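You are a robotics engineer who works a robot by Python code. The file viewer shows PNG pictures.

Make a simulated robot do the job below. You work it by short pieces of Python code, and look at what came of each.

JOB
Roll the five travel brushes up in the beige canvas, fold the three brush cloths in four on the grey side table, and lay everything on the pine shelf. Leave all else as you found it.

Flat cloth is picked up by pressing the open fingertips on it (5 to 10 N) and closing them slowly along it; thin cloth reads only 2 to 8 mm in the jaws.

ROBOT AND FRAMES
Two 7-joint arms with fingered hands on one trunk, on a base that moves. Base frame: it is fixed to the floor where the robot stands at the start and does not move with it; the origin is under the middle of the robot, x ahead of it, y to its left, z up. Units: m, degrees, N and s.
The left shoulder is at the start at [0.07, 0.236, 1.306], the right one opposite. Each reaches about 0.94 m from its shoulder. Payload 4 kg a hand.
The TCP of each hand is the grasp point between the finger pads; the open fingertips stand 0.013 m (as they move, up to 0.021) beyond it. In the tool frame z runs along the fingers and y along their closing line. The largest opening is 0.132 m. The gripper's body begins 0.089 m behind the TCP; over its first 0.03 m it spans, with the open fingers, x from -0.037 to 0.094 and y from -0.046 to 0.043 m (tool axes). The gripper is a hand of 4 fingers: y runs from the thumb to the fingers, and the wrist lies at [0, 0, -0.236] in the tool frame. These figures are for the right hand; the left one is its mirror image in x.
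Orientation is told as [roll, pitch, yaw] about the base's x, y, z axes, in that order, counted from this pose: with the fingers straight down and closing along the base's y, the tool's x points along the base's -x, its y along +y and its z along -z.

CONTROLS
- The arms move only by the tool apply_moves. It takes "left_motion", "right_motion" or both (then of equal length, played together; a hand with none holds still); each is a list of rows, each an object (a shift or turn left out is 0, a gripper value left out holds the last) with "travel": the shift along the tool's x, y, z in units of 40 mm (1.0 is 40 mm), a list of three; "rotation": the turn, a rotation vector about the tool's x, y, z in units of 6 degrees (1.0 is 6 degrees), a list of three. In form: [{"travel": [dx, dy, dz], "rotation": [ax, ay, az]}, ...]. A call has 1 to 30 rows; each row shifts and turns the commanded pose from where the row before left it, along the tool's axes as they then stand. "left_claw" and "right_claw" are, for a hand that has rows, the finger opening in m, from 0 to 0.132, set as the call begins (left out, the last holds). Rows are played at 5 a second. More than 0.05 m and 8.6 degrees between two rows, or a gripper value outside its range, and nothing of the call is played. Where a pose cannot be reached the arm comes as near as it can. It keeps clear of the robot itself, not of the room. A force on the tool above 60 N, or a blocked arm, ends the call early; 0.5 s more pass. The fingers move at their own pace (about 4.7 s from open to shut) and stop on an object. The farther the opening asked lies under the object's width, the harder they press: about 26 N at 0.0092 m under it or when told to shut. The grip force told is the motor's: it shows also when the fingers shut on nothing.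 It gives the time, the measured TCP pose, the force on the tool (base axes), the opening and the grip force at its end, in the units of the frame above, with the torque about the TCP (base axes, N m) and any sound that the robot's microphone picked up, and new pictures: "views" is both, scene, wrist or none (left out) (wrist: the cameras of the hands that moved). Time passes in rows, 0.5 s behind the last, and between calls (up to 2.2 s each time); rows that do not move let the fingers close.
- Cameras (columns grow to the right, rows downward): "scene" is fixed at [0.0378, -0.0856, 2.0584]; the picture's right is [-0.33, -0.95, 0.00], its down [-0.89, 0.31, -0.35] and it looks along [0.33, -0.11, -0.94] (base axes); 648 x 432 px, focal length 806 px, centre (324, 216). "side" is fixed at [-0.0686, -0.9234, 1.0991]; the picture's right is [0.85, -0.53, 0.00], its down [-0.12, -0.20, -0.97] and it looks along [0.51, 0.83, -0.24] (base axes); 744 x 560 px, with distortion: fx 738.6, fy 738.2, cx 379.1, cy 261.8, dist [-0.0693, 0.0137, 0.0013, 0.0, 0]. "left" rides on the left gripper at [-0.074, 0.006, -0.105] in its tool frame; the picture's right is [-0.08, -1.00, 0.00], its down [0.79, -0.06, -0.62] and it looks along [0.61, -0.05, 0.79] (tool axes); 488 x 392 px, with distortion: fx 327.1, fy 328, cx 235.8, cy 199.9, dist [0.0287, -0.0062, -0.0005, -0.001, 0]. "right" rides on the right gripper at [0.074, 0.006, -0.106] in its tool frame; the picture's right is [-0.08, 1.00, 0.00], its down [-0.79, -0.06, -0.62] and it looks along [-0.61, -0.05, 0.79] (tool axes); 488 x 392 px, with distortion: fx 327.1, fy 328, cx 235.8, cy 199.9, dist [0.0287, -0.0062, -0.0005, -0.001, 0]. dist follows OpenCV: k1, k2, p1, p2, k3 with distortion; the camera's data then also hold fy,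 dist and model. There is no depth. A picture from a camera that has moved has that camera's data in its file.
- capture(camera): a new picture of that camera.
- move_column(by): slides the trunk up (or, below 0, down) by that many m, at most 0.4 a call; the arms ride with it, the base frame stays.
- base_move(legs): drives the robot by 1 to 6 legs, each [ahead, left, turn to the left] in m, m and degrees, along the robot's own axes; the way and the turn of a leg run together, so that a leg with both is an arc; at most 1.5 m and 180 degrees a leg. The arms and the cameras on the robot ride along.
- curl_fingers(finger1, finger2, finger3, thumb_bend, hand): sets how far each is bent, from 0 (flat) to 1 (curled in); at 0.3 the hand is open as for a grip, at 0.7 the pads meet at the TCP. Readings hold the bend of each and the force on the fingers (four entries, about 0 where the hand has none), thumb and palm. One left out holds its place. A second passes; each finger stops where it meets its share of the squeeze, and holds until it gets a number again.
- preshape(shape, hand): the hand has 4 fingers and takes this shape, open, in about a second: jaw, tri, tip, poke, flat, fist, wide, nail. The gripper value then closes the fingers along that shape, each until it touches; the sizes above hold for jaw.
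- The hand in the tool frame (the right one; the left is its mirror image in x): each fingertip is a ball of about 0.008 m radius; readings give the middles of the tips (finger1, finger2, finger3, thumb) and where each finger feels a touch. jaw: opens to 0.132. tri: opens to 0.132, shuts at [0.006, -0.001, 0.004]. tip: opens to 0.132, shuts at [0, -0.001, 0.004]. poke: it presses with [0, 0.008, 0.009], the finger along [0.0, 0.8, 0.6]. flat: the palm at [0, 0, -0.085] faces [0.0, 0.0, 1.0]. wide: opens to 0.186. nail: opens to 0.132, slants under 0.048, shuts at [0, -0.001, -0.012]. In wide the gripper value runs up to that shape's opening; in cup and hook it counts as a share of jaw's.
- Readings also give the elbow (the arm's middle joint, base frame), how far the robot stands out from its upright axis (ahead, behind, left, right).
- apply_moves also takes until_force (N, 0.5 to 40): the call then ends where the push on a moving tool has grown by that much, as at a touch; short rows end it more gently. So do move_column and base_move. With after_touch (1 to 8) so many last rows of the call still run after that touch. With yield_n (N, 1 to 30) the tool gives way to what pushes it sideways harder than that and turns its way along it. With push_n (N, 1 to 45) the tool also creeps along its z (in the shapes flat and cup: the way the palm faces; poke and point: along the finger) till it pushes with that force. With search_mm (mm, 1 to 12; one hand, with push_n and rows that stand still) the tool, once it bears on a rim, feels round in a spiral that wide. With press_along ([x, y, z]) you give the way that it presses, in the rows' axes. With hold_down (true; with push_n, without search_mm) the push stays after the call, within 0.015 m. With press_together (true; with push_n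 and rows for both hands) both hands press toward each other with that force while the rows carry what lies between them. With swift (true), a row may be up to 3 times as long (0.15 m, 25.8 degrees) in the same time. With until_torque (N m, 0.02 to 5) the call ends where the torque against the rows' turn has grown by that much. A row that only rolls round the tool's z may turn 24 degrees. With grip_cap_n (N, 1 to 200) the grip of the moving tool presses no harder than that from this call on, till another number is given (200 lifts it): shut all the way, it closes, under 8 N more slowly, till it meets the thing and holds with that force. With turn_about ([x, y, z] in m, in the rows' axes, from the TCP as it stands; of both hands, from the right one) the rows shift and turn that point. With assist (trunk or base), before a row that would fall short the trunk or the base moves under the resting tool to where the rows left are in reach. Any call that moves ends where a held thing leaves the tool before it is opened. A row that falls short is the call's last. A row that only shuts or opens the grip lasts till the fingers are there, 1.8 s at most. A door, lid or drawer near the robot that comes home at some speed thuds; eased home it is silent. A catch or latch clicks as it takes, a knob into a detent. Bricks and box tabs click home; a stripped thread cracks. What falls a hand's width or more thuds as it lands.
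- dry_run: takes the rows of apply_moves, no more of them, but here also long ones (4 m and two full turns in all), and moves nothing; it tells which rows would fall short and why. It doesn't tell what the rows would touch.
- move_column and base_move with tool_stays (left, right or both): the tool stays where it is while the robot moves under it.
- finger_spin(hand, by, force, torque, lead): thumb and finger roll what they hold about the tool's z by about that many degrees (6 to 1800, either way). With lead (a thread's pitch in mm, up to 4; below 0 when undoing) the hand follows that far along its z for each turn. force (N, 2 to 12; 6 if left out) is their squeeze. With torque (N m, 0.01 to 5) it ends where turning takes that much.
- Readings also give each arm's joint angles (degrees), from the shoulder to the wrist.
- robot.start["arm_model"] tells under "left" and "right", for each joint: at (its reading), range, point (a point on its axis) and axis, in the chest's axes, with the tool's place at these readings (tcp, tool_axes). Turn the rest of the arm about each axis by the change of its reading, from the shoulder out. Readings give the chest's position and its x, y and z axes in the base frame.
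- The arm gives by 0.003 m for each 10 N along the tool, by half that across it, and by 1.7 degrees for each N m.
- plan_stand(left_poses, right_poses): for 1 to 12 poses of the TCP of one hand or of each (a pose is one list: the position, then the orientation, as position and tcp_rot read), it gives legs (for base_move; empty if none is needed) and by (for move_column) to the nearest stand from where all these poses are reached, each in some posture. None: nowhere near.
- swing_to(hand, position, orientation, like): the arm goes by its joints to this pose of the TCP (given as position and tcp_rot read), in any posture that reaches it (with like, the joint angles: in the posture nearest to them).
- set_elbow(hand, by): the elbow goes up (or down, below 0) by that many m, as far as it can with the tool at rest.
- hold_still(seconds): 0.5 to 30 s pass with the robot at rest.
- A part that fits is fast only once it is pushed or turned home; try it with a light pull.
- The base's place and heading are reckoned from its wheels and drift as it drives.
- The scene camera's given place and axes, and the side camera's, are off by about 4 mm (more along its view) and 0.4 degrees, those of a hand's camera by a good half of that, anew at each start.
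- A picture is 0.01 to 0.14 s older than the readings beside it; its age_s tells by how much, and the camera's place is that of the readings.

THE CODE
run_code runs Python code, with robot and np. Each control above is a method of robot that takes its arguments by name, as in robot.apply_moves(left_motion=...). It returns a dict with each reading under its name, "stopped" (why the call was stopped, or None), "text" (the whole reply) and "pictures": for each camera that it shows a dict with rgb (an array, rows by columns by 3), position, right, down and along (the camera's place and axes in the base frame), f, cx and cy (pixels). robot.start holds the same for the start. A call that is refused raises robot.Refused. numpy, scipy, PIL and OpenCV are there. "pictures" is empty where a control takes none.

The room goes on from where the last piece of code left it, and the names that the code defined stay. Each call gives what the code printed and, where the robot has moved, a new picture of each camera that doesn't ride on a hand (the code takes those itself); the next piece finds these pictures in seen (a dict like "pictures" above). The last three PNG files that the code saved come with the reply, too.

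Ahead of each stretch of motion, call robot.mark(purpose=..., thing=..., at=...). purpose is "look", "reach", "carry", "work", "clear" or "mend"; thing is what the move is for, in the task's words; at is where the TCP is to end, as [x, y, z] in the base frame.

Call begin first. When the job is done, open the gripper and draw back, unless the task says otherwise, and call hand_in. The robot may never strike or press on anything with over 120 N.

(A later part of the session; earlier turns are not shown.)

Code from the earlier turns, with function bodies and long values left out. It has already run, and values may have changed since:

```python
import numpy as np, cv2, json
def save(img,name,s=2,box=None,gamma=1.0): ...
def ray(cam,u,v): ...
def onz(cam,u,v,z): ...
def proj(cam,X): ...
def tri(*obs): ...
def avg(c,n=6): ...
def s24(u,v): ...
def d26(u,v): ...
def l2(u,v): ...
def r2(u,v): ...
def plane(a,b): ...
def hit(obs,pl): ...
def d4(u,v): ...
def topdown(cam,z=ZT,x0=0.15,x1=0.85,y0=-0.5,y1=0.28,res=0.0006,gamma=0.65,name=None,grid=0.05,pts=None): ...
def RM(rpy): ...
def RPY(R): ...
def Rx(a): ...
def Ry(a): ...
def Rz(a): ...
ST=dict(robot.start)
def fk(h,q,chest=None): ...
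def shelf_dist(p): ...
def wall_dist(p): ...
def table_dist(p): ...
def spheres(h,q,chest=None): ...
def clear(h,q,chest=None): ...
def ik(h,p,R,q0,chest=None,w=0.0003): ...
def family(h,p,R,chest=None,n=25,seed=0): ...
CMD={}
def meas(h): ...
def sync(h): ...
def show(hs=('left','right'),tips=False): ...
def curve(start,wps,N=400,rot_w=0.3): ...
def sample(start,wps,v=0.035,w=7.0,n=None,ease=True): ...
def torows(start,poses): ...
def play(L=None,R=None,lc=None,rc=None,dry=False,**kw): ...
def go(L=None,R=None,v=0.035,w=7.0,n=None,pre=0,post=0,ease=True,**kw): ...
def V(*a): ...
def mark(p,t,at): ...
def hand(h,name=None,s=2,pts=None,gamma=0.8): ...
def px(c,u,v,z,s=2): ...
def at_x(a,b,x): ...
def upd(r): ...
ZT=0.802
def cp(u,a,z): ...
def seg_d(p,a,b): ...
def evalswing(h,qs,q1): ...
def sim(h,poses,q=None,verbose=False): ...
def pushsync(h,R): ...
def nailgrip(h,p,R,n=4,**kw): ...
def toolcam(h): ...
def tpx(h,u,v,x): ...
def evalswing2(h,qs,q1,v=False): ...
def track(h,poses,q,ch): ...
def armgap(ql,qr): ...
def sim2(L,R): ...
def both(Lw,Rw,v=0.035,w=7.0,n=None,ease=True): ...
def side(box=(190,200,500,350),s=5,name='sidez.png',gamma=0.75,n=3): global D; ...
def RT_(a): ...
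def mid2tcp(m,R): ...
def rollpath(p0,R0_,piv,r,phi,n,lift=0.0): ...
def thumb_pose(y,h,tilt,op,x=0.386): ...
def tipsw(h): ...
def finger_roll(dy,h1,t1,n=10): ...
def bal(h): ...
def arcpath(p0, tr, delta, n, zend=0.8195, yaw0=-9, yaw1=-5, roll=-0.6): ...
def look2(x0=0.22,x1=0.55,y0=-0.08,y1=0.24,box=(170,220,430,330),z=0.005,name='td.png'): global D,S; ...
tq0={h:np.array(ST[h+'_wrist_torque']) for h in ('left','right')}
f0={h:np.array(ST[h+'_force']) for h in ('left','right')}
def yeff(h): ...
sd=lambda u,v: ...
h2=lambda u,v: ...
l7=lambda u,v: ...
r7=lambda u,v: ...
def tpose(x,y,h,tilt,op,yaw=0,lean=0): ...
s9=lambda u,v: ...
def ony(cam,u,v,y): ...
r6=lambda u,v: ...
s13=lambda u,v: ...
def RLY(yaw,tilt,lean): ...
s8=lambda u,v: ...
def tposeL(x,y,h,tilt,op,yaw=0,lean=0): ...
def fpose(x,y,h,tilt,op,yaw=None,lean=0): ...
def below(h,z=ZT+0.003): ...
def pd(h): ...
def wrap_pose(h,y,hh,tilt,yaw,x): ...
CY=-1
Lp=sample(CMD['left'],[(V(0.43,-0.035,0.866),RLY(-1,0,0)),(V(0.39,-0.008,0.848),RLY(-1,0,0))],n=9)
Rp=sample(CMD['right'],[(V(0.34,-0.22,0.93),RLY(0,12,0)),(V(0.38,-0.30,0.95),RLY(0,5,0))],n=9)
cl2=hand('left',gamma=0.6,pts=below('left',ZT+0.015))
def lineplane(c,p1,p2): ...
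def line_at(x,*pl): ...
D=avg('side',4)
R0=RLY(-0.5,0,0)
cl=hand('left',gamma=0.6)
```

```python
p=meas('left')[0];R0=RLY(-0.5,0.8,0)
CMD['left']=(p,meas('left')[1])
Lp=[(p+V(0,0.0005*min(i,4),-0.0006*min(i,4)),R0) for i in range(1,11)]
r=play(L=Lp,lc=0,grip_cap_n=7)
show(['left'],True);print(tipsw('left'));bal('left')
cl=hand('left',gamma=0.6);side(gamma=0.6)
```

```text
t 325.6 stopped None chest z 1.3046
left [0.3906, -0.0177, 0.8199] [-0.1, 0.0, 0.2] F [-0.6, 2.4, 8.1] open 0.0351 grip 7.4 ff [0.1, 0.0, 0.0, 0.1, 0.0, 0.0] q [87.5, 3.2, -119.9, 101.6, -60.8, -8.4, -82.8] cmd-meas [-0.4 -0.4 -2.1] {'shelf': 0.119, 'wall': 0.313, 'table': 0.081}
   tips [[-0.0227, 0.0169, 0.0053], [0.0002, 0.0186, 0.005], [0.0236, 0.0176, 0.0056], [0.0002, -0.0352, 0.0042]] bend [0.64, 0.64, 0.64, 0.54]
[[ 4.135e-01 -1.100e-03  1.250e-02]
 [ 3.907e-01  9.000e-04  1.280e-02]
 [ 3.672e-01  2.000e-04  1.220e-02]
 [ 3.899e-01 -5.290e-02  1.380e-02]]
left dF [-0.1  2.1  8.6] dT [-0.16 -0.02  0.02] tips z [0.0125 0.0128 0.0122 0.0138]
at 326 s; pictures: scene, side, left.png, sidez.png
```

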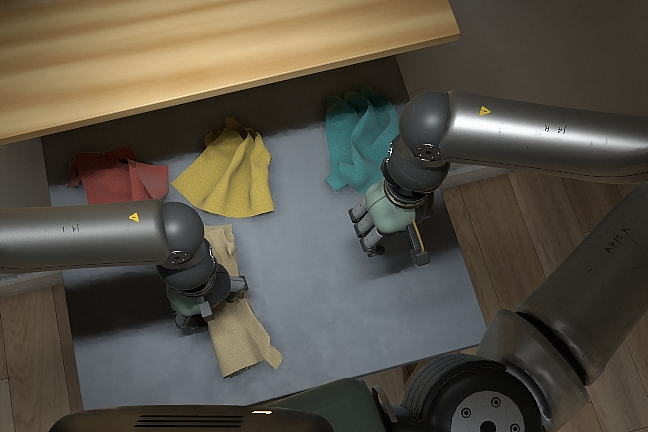

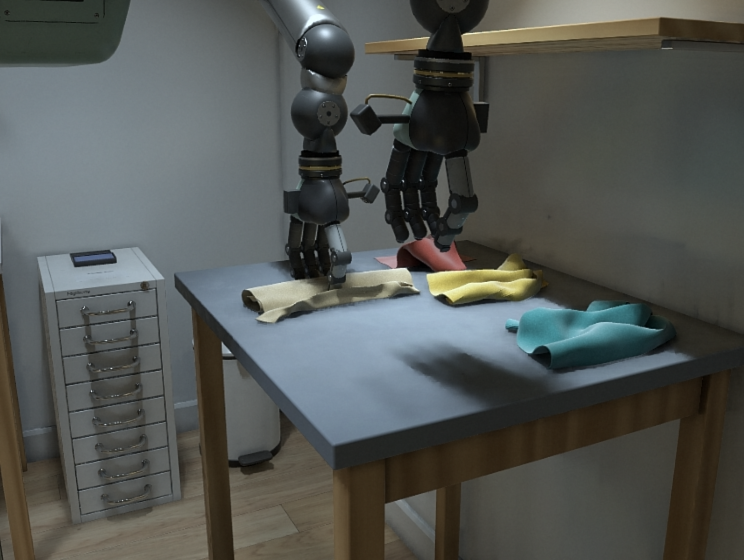

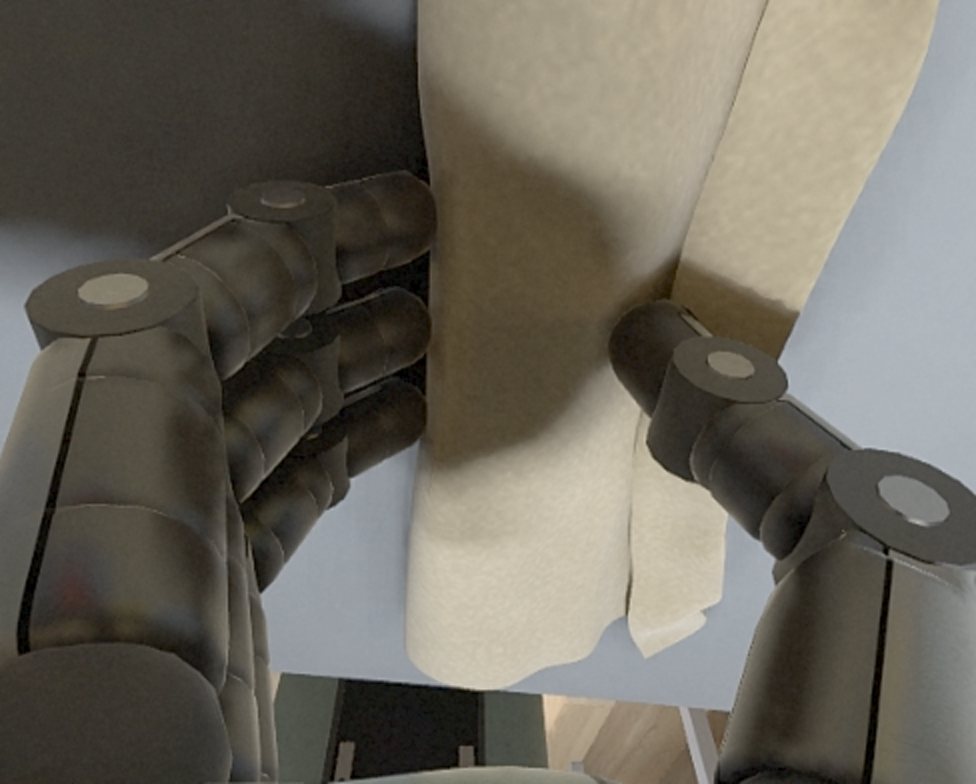

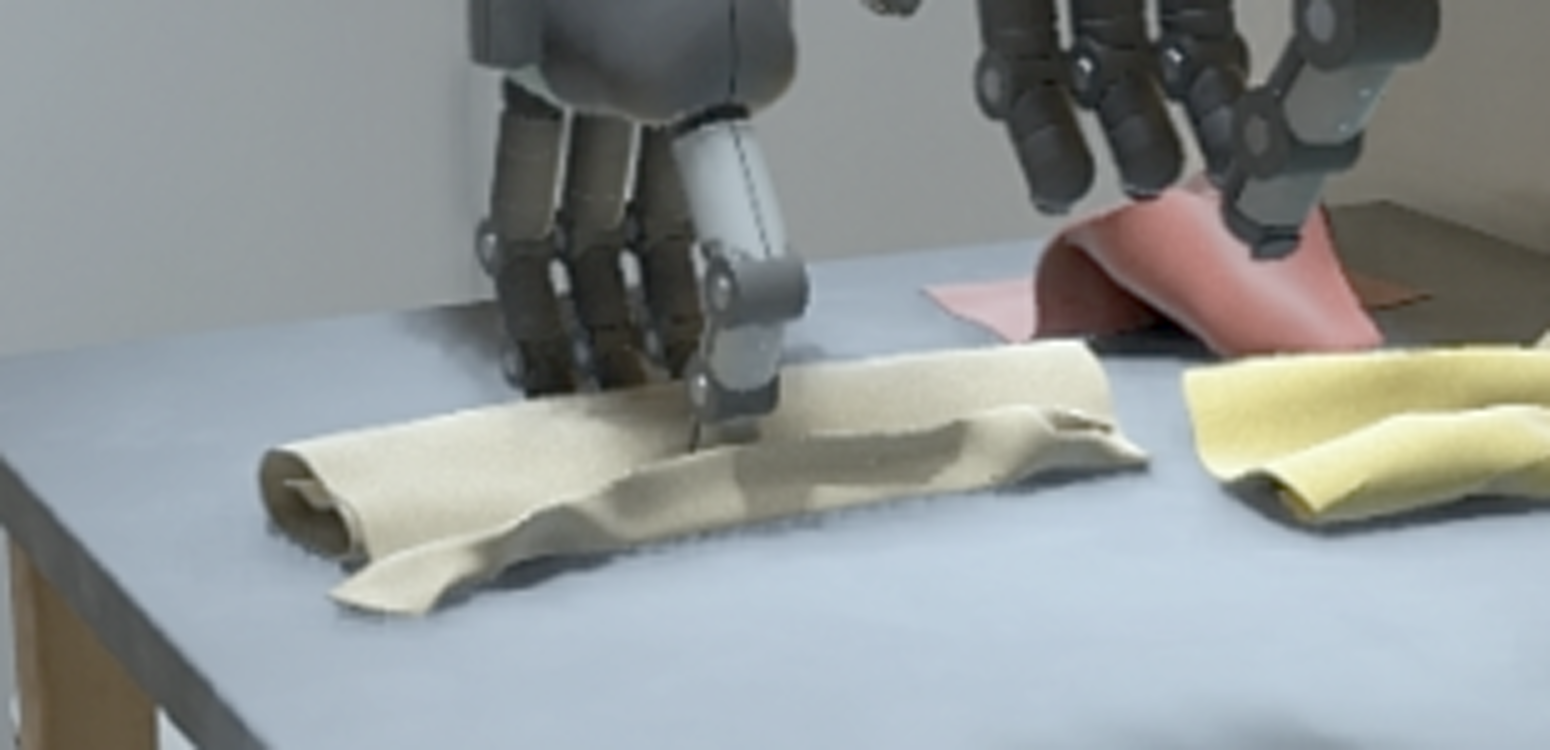

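```python
p=meas('left')[0];CMD['left']=(p,meas('left')[1])
R0=RLY(-0.5,0,0)
zs=[1,2,3,3.5,4,4.5,5.5,7,8.5,10,12,14]
Lp=[(p+V(0,-0.0006*min(i+1,6),z*0.001),R0) for i,z in enumerate(zs)]
mark('work','turn the roll onto its loose end',Lp[-1][0])
r=play(L=Lp,grip_cap_n=9)
show(['left'],True);print(tipsw('left'));bal('left')
cl=hand('left',gamma=0.6);side(gamma=0.6)
```

```text
t 328.7 stopped None chest z 1.3047
left [0.3902, -0.0218, 0.8316] [-0.1, 0.0, -0.3] F [-0.6, 0.7, -1.4] open 0.015 grip 8.9 ff [0.1, 0.0, 0.1, 0.0, 0.1, 0.0] q [88.7, 3.0, -118.8, 102.6, -61.8, -7.5, -82.2] cmd-meas [0.4 0.5 2.3] {'shelf': 0.121, 'wall': 0.313, 'table': 0.093}
   tips [[-0.0232, 0.0059, 0.0053], [-0.0001, 0.0072, 0.0043], [0.0229, 0.0073, 0.0052], [0.0002, -0.0227, 0.0022]] bend [0.71, 0.71, 0.71, 0.61]
[[ 0.4136 -0.0167  0.0243]
 [ 0.3905 -0.0146  0.0253]
 [ 0.3675 -0.0138  0.0244]
 [ 0.3893 -0.0445  0.0275]]
left dF [-0.1  0.4 -0.9] dT [-0.06  0.01  0.01] tips z [0.0243 0.0253 0.0244 0.0275]
at 329 s; pictures: scene, side, left.png, sidez.png
```

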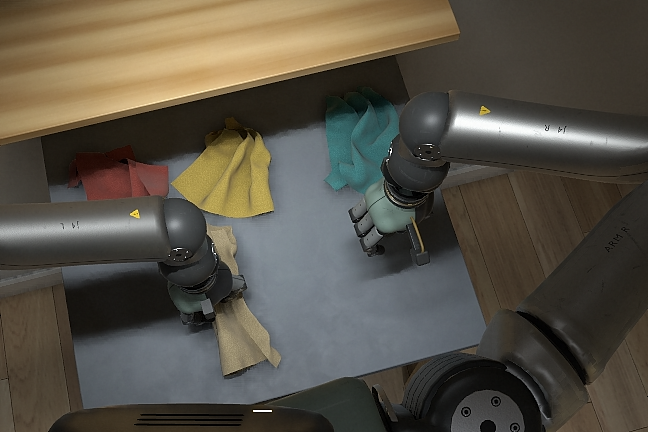

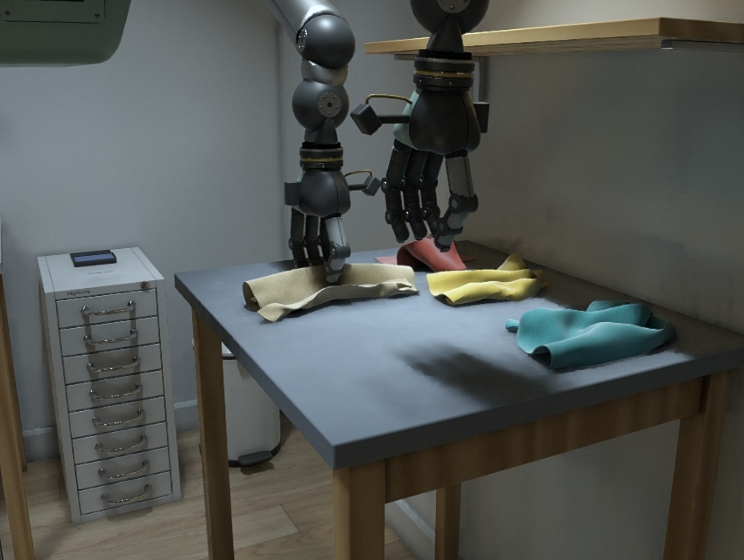

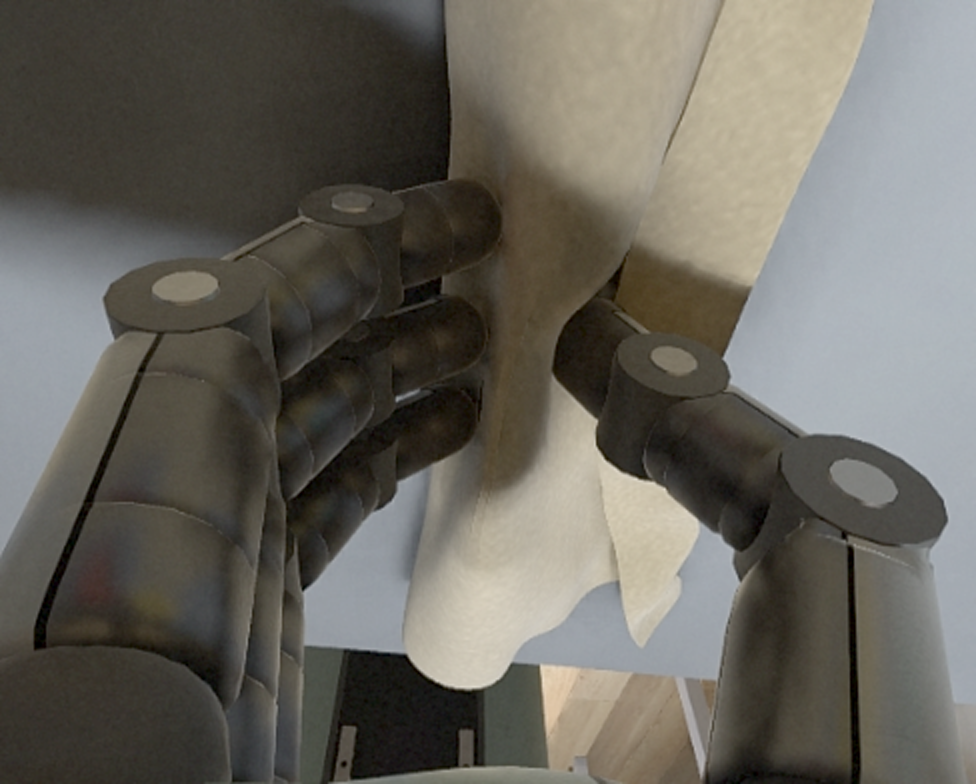

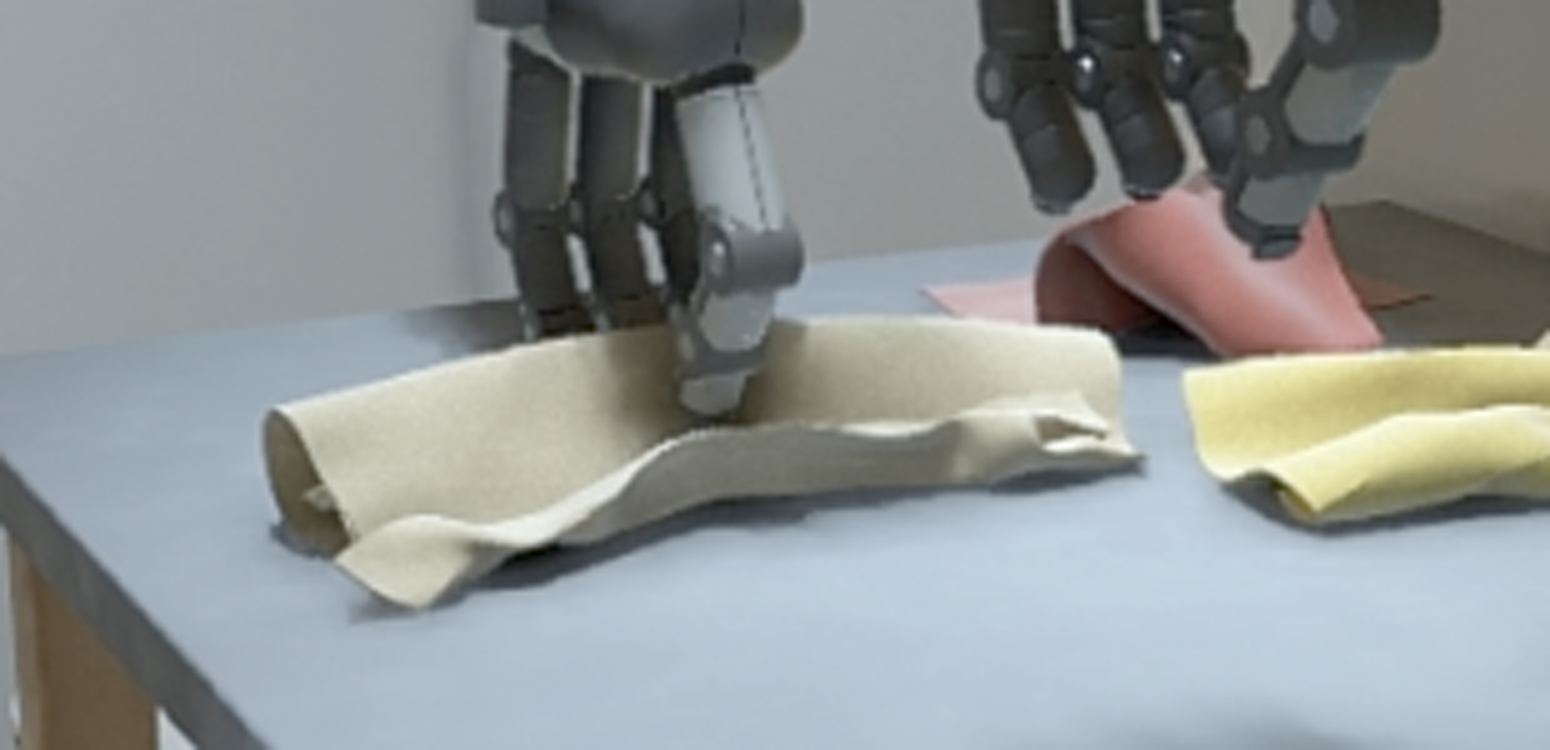

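```python
p=CMD['left'][0]
r=go(L=[(p+V(0,0.004,0.018),R0),(p+V(0,0.02,0.04),RLY(-0.5,4,0))],n=8,post=1)
show(['left'],True);print(tipsw('left'));bal('left')
cl=hand('left',gamma=0.6);side(gamma=0.6)
```

```text
t 330.7 stopped None chest z 1.3047
left [0.39, -0.0014, 0.8721] [4.2, 0.4, -0.6] F [-0.6, 0.7, -1.5] open 0.015 grip 8.8 ff [0.0, 0.0, 0.0, 0.0, 0.0, 0.1] q [93.6, 3.3, -116.4, 106.4, -67.9, -2.8, -79.0] cmd-meas [0.6 0.1 1.8] {'shelf': 0.128, 'wall': 0.314, 'table': 0.133}
   tips [[-0.0232, 0.0059, 0.0053], [-0.0001, 0.0072, 0.0043], [0.0229, 0.0073, 0.0052], [0.0002, -0.0227, 0.0022]] bend [0.71, 0.71, 0.71, 0.61]
[[ 0.4134  0.004   0.065 ]
 [ 0.3903  0.0061  0.0663]
 [ 0.3674  0.0071  0.0656]
 [ 0.3889 -0.0239  0.0663]]
left dF [-0.1  0.4 -1. ] dT [-0.05  0.   -0.01] tips z [0.065  0.0663 0.0656 0.0663]
at 331 s; pictures: scene, side, left.png, sidez.png
```

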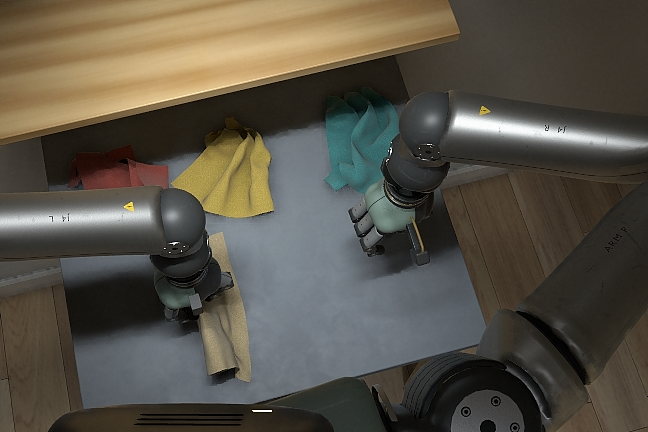

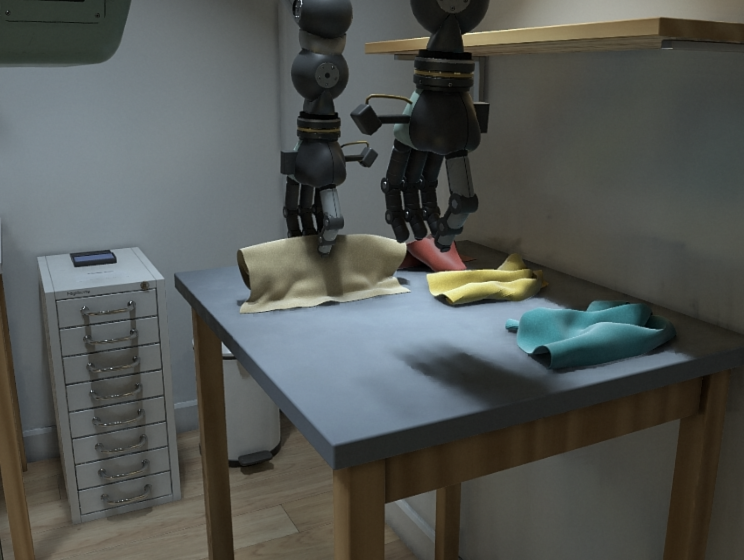

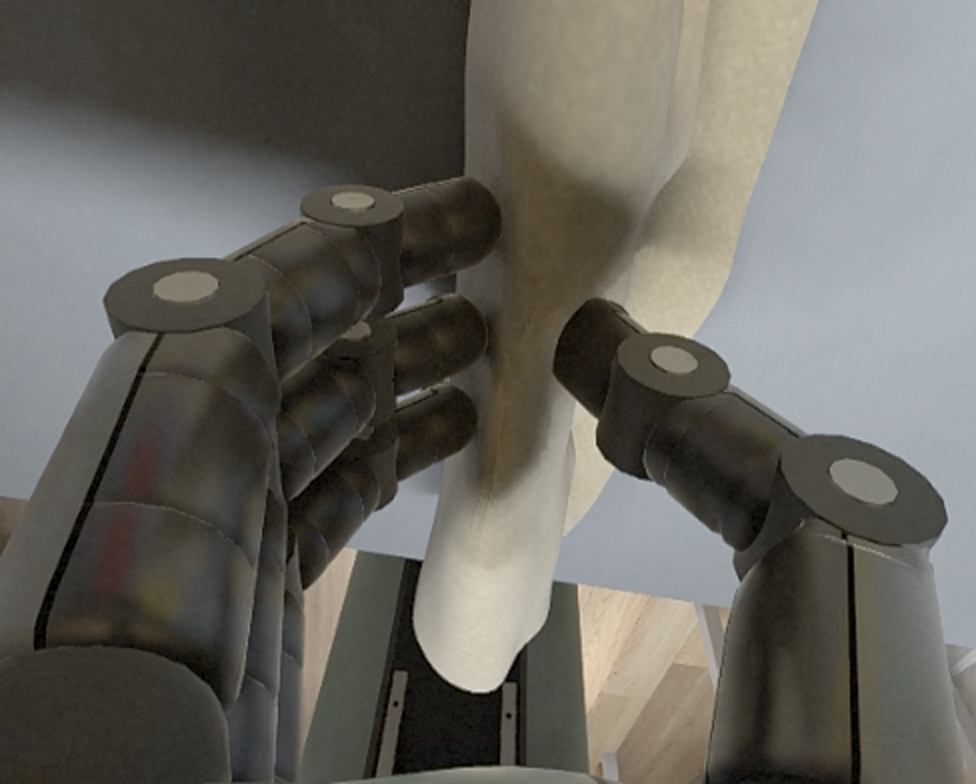

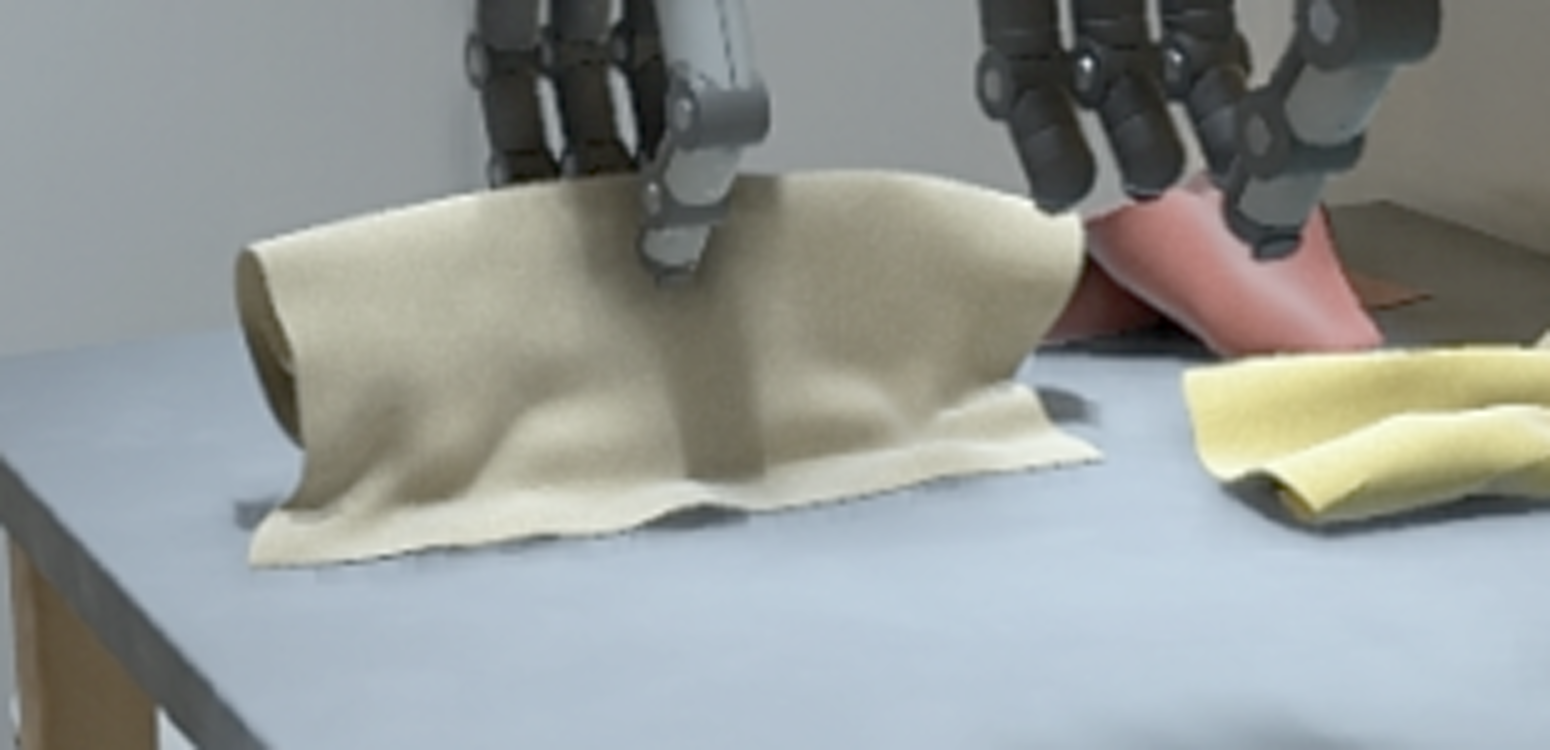

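```python
mark('carry','canvas roll',(0.388,0.17,0.905))
r=go(L=[(V(0.39,0.05,0.895),RLY(-2,3,0)),(V(0.388,0.17,0.908),RLY(-4,0,0))],v=0.022,post=1)
show(['left'],True);print(tipsw('left'))
cl=hand('left',gamma=0.6);side(box=(160,170,470,320),gamma=0.6)
```

```text
t 333.7 stopped None chest z 1.3052
left [0.3838, 0.1694, 0.9068] [0.3, 0.2, -4.4] F [-0.7, 0.4, -1.5] open 0.015 grip 8.8 ff [0.1, 0.0, 0.0, 0.0, 0.1, 0.0] q [101.7, 36.2, -122.6, 127.7, -64.1, -7.6, -97.3] cmd-meas [4.2 0.6 1.2] {'shelf': 0.149, 'wall': 0.334, 'table': 0.168}
   tips [[-0.0232, 0.0059, 0.0053], [-0.0001, 0.0072, 0.0043], [0.0229, 0.0073, 0.0052], [0.0002, -0.0227, 0.0022]] bend [0.71, 0.71, 0.71, 0.61]
[[0.4075 0.1729 0.0994]
 [0.3846 0.1766 0.1005]
 [0.3618 0.179  0.0997]
 [0.3813 0.1468 0.1025]]
at 335 s; pictures: scene, side, left.png, sidez.png
```

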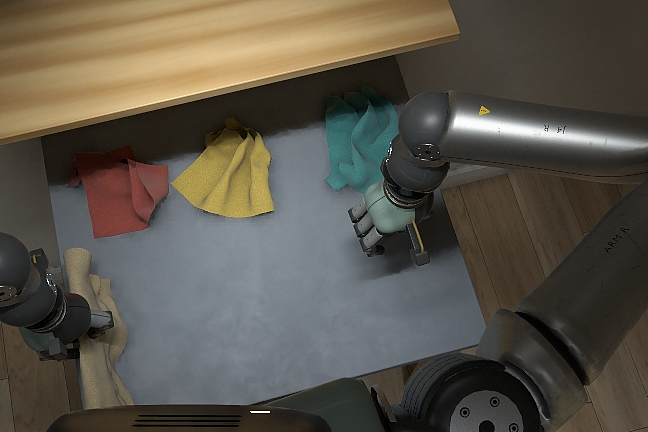

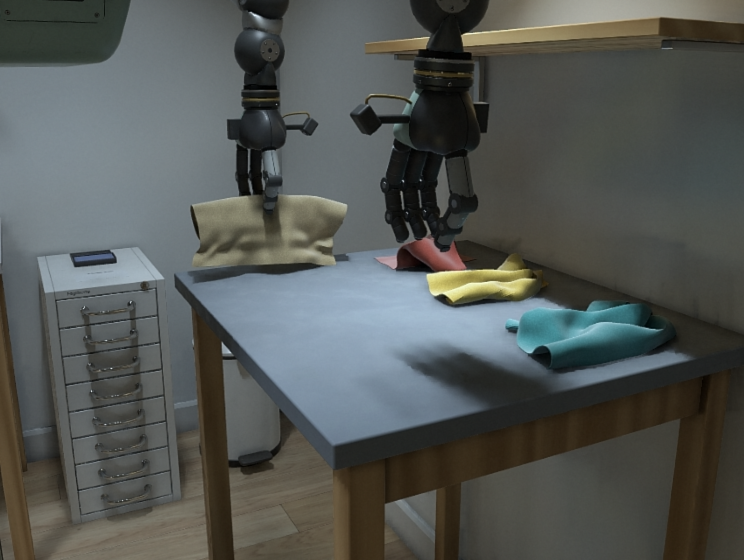

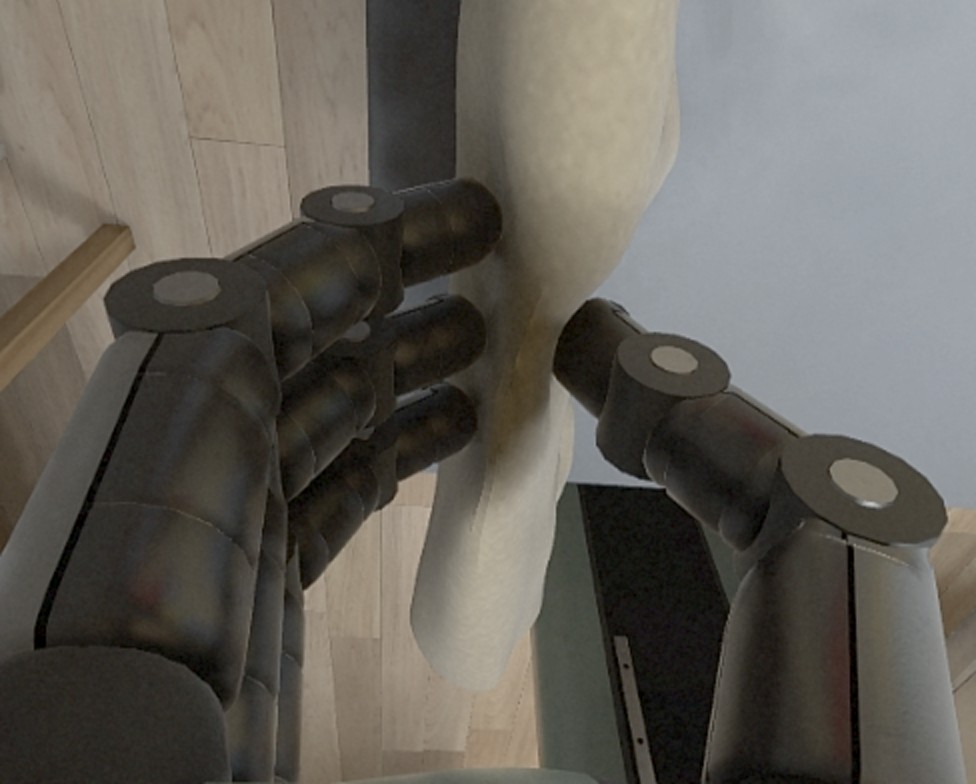

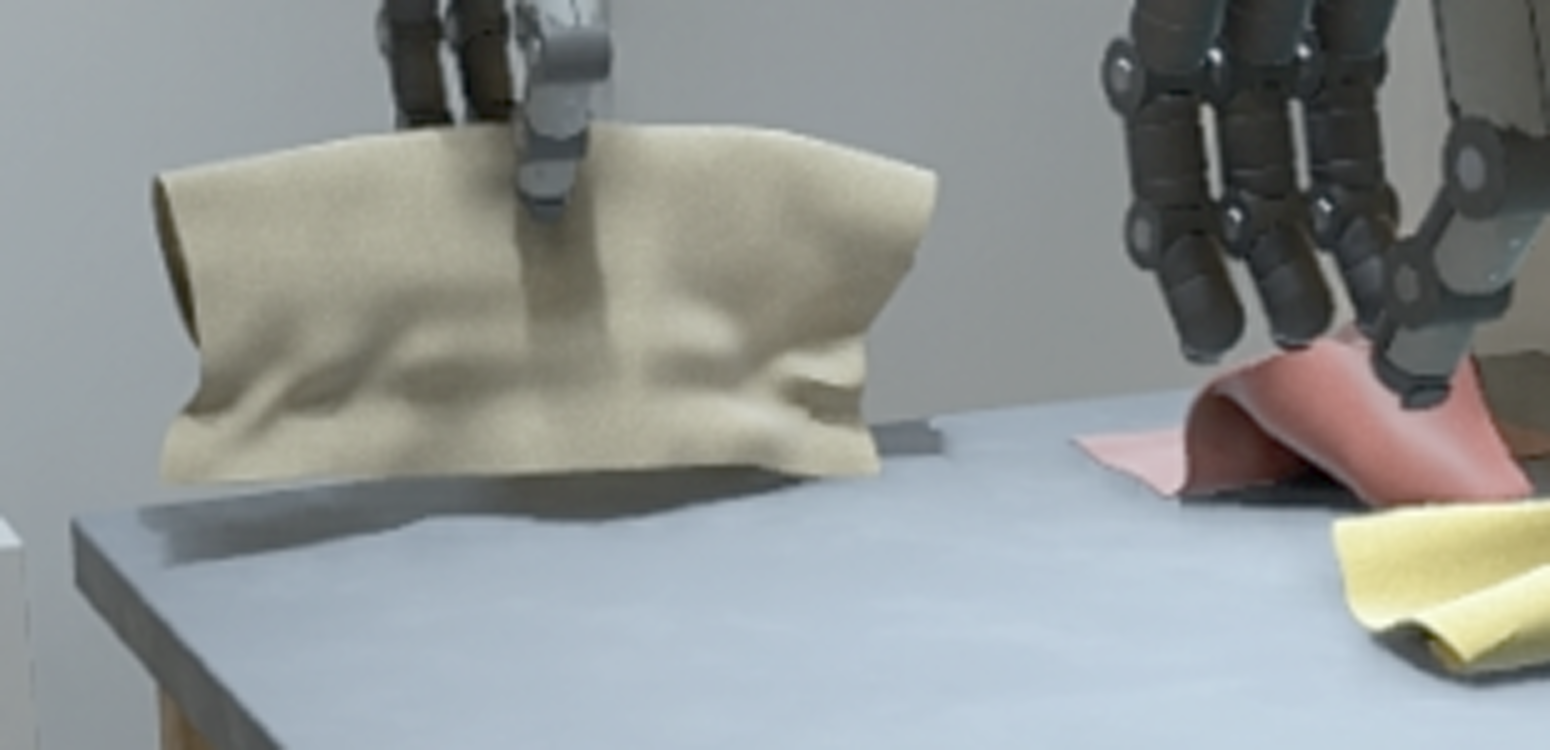

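```python
S=avg('scene',4);D=avg('side',4)
save(S['rgb'],'sz.png',6,box=(40,230,170,425),gamma=0.7)
for uv in ((678,130),(572,450)):
    for hh in (0.02,0.05,0.09): print(uv,hh,px(cl,*uv,ZT+hh))
print('table edge',px(cl,368,5,ZT),px(cl,369,185,ZT),px(cl,385,460,ZT))
print(tri((S,110,278),(D,335.2,264)),tri((S,136,404),(D,192.6,266)))
```

```text
(678, 130) 0.02 [0.4037 0.1126 0.822 ]
(678, 130) 0.05 [0.4123 0.1214 0.852 ]
(678, 130) 0.09 [0.4236 0.1332 0.892 ]
(572, 450) 0.02 [0.2838 0.1303 0.822 ]
(572, 450) 0.05 [0.3113 0.1364 0.852 ]
(572, 450) 0.09 [0.3479 0.1444 0.892 ]
table edge [0.4305 0.1985 0.802 ] [0.3809 0.2032 0.802 ] [0.259  0.2079 0.802 ]
(array([0.4919, 0.1226, 0.807 ]), [0.0016, 0.0016]) (array([0.2672, 0.1308, 0.8341]), [0.0108, 0.0108])
at 335 s; pictures: sz.png
```

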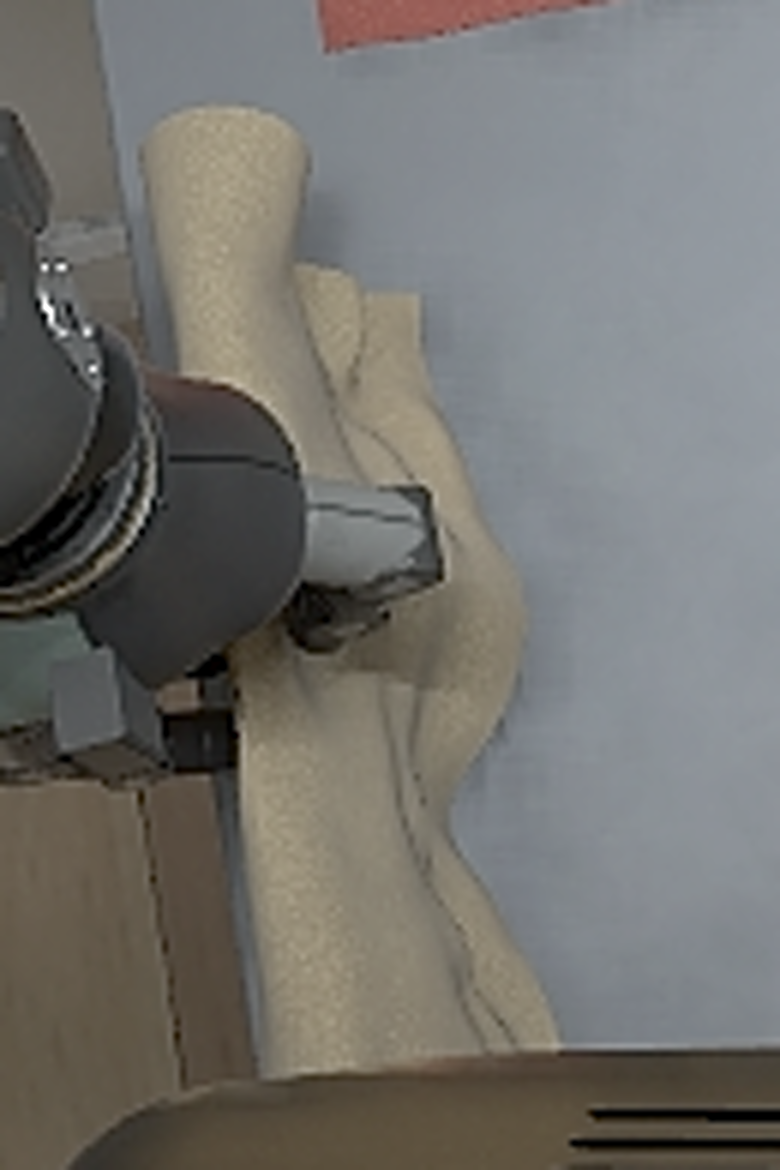

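```python
R0=RLY(-4,0,0);sync('left')
W=[(V(0.389,0.225,0.908),R0),(V(0.392,0.268,0.893),R0),(V(0.393,0.272,0.866),R0),(V(0.391,0.245,0.855),R0),(V(0.388,0.195,0.854),R0),(V(0.385,0.148,0.850),R0)]
Lp=sample(CMD['left'],W,v=0.016);print(len(Lp));sim('left',Lp)
mark('work','turn the roll onto its loose end',W[-1][0])
r=play(L=Lp)
show(['left'],True);print(tipsw('left'))
cl=hand('left',gamma=0.6);side(box=(160,170,470,320),gamma=0.6)
```

```text
18
sim left end q [  93.   31. -124.  120.  -60.  -13. -101.] err 0.0 {'shelf': 0.129, 'wall': 0.328, 'table': 0.11}
t 338.6 stopped None chest z 1.3054
left [0.387, 0.1482, 0.8495] [-0.2, -0.2, -0.1] F [-0.4, 0.5, -1.6] open 0.015 grip 9.3 ff [0.0, 0.0, 0.1, 0.0, 0.0, 0.0] q [88.8, 33.7, -118.0, 120.3, -64.9, -15.3, -96.6] cmd-meas [-2.  -0.2  0.5] {'shelf': 0.129, 'wall': 0.33, 'table': 0.111}
   tips [[-0.0232, 0.0059, 0.0053], [-0.0001, 0.0072, 0.0043], [0.0229, 0.0073, 0.0052], [0.0002, -0.0227, 0.0022]] bend [0.71, 0.71, 0.71, 0.61]
[[0.4107 0.1518 0.0423]
 [0.3878 0.1553 0.0432]
 [0.3649 0.1577 0.0422]
 [0.3846 0.1256 0.0454]]
at 339 s; pictures: scene, side, left.png, sidez.png
```

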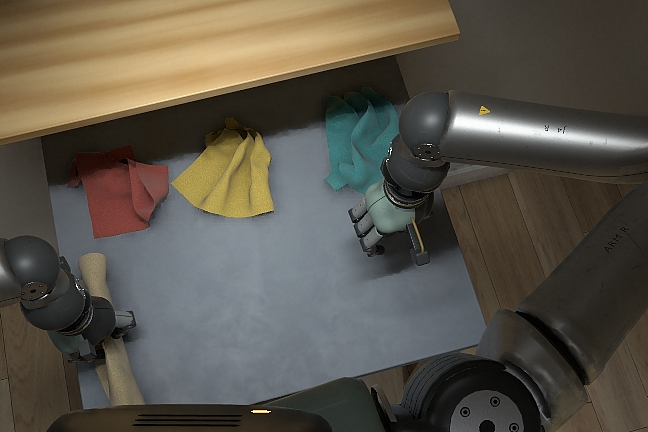

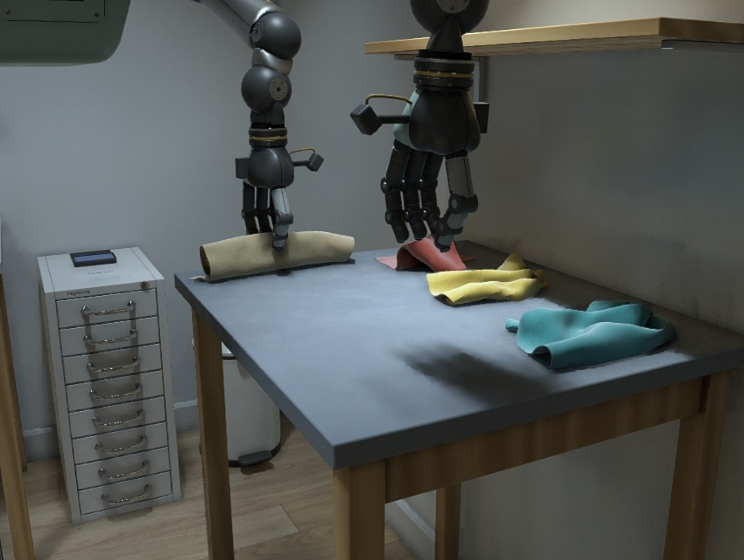

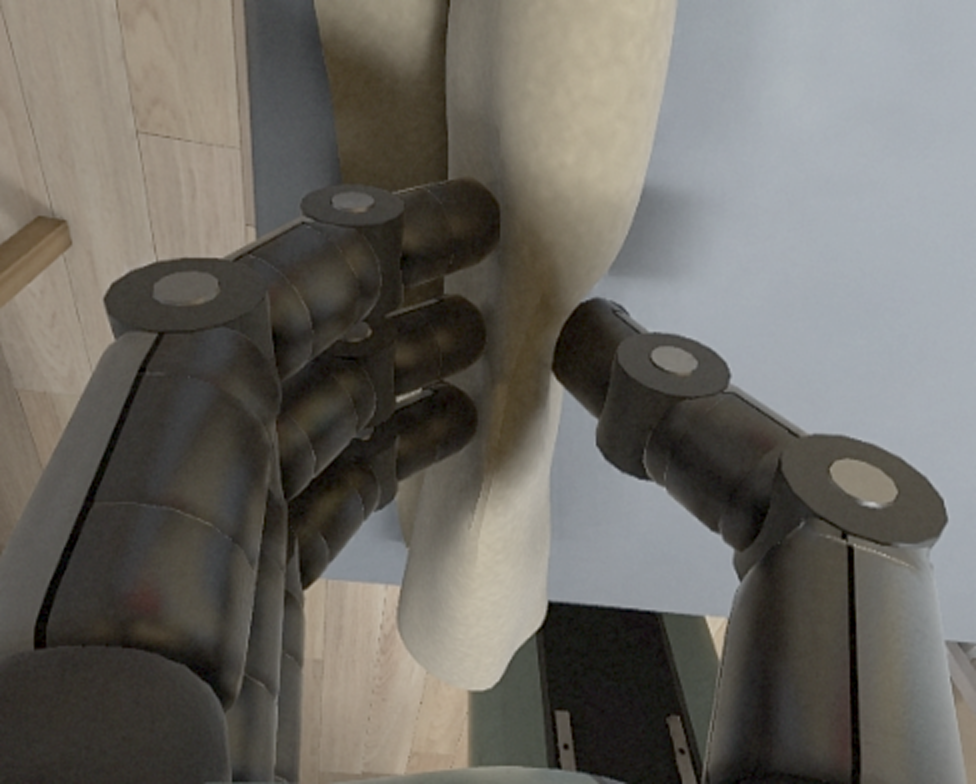

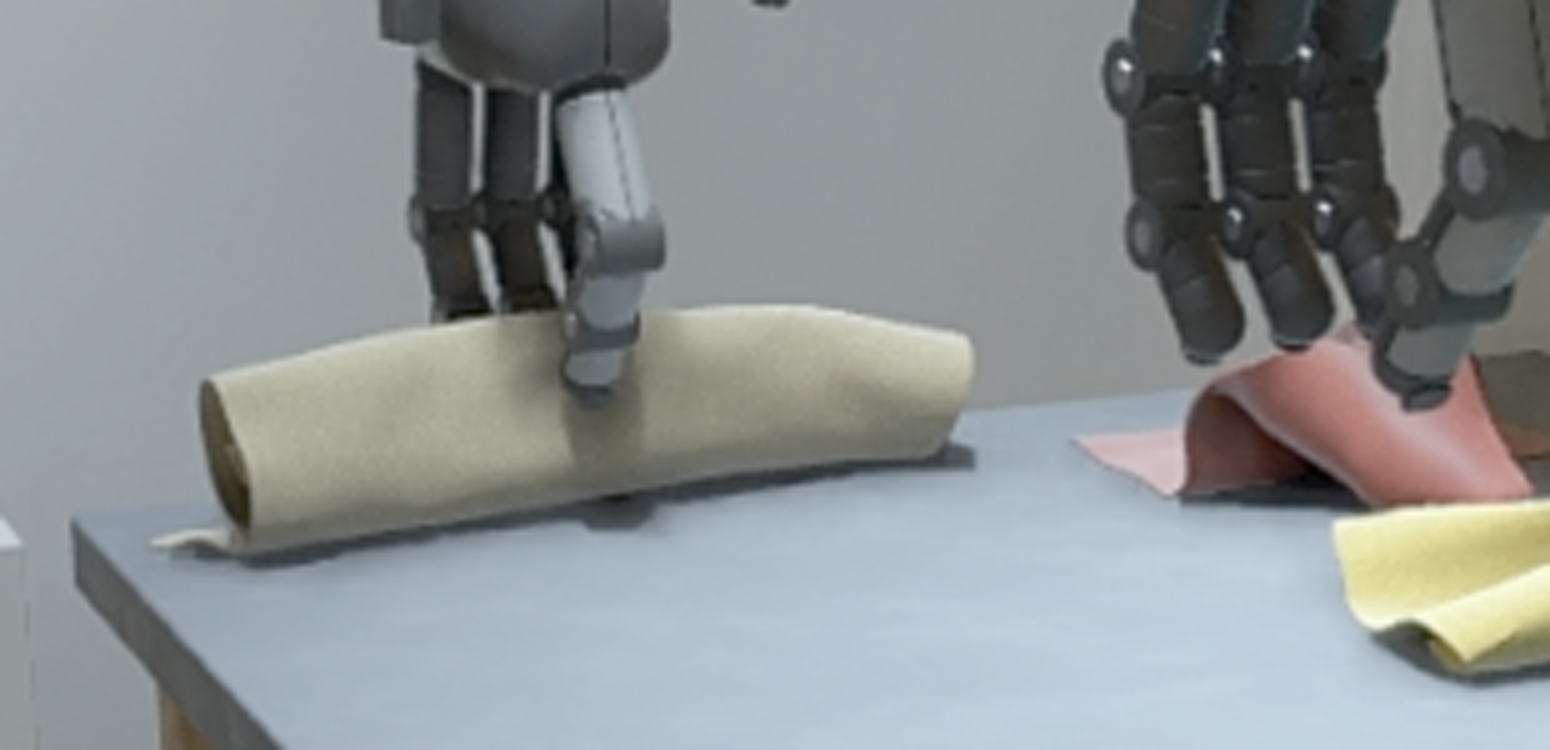

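```python
CY=-3.5;c1=Rz(CY)@V(1,0,0);c2=Rz(CY)@V(0,1,0)
sync('left');p,R=meas('left')
ft=np.array(ST['left_fingertips']);f=ft[1]*[0,1,1];th=ft[3]*[0,1,1]
F0=p+R@f
path=[(-0.002,0.039,0),(-0.004,0.0355,-3),(-0.002,0.034,-9),(0.003,0.031,-16),(0.008,0.028,-23),(0.012,0.0245,-30),(0.015,0.0215,-36),(0.017,0.019,-40)]
Lp=[]
for dy,hh,t in path:
    Rn=RT_(t);F=F0+c2*dy;F[2]=ZT+hh;Lp.append((F-Rn@f,Rn))
mark('carry','canvas roll',Lp[-1][0])
r=play(L=Lp)
show(['left'],True);print(tipsw('left'));bal('left')
cl=hand('left',gamma=0.6);side(box=(160,170,470,320),gamma=0.6)
```

```text
t 341.3 stopped None chest z 1.3054
left [0.3856, 0.1699, 0.8285] [-40.0, -3.3, -2.2] F [0.6, 1.0, 0.0] open 0.0147 grip 8.5 ff [0.0, 0.0, 0.0, 0.1, 0.1, 0.0] q [74.4, 65.6, -118.0, 113.7, -25.4, 8.4, -144.4] cmd-meas [ 2.3 -0.3  0.4] {'shelf': 0.243, 'wall': 0.339, 'table': 0.067}
   tips [[-0.0232, 0.0059, 0.0053], [-0.0001, 0.0072, 0.0043], [0.024, 0.0057, 0.0059], [0.0002, -0.0227, 0.0022]] bend [0.71, 0.71, 0.71, 0.61]
[[0.4095 0.1684 0.0215]
 [0.3869 0.1726 0.0187]
 [0.363  0.1731 0.0155]
 [0.3818 0.1513 0.0392]]
left dF [1.1 0.7 0.5] dT [-0.06  0.18 -0.05] tips z [0.0215 0.0187 0.0155 0.0392]
at 341 s; pictures: scene, side, left.png, sidez.png
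```

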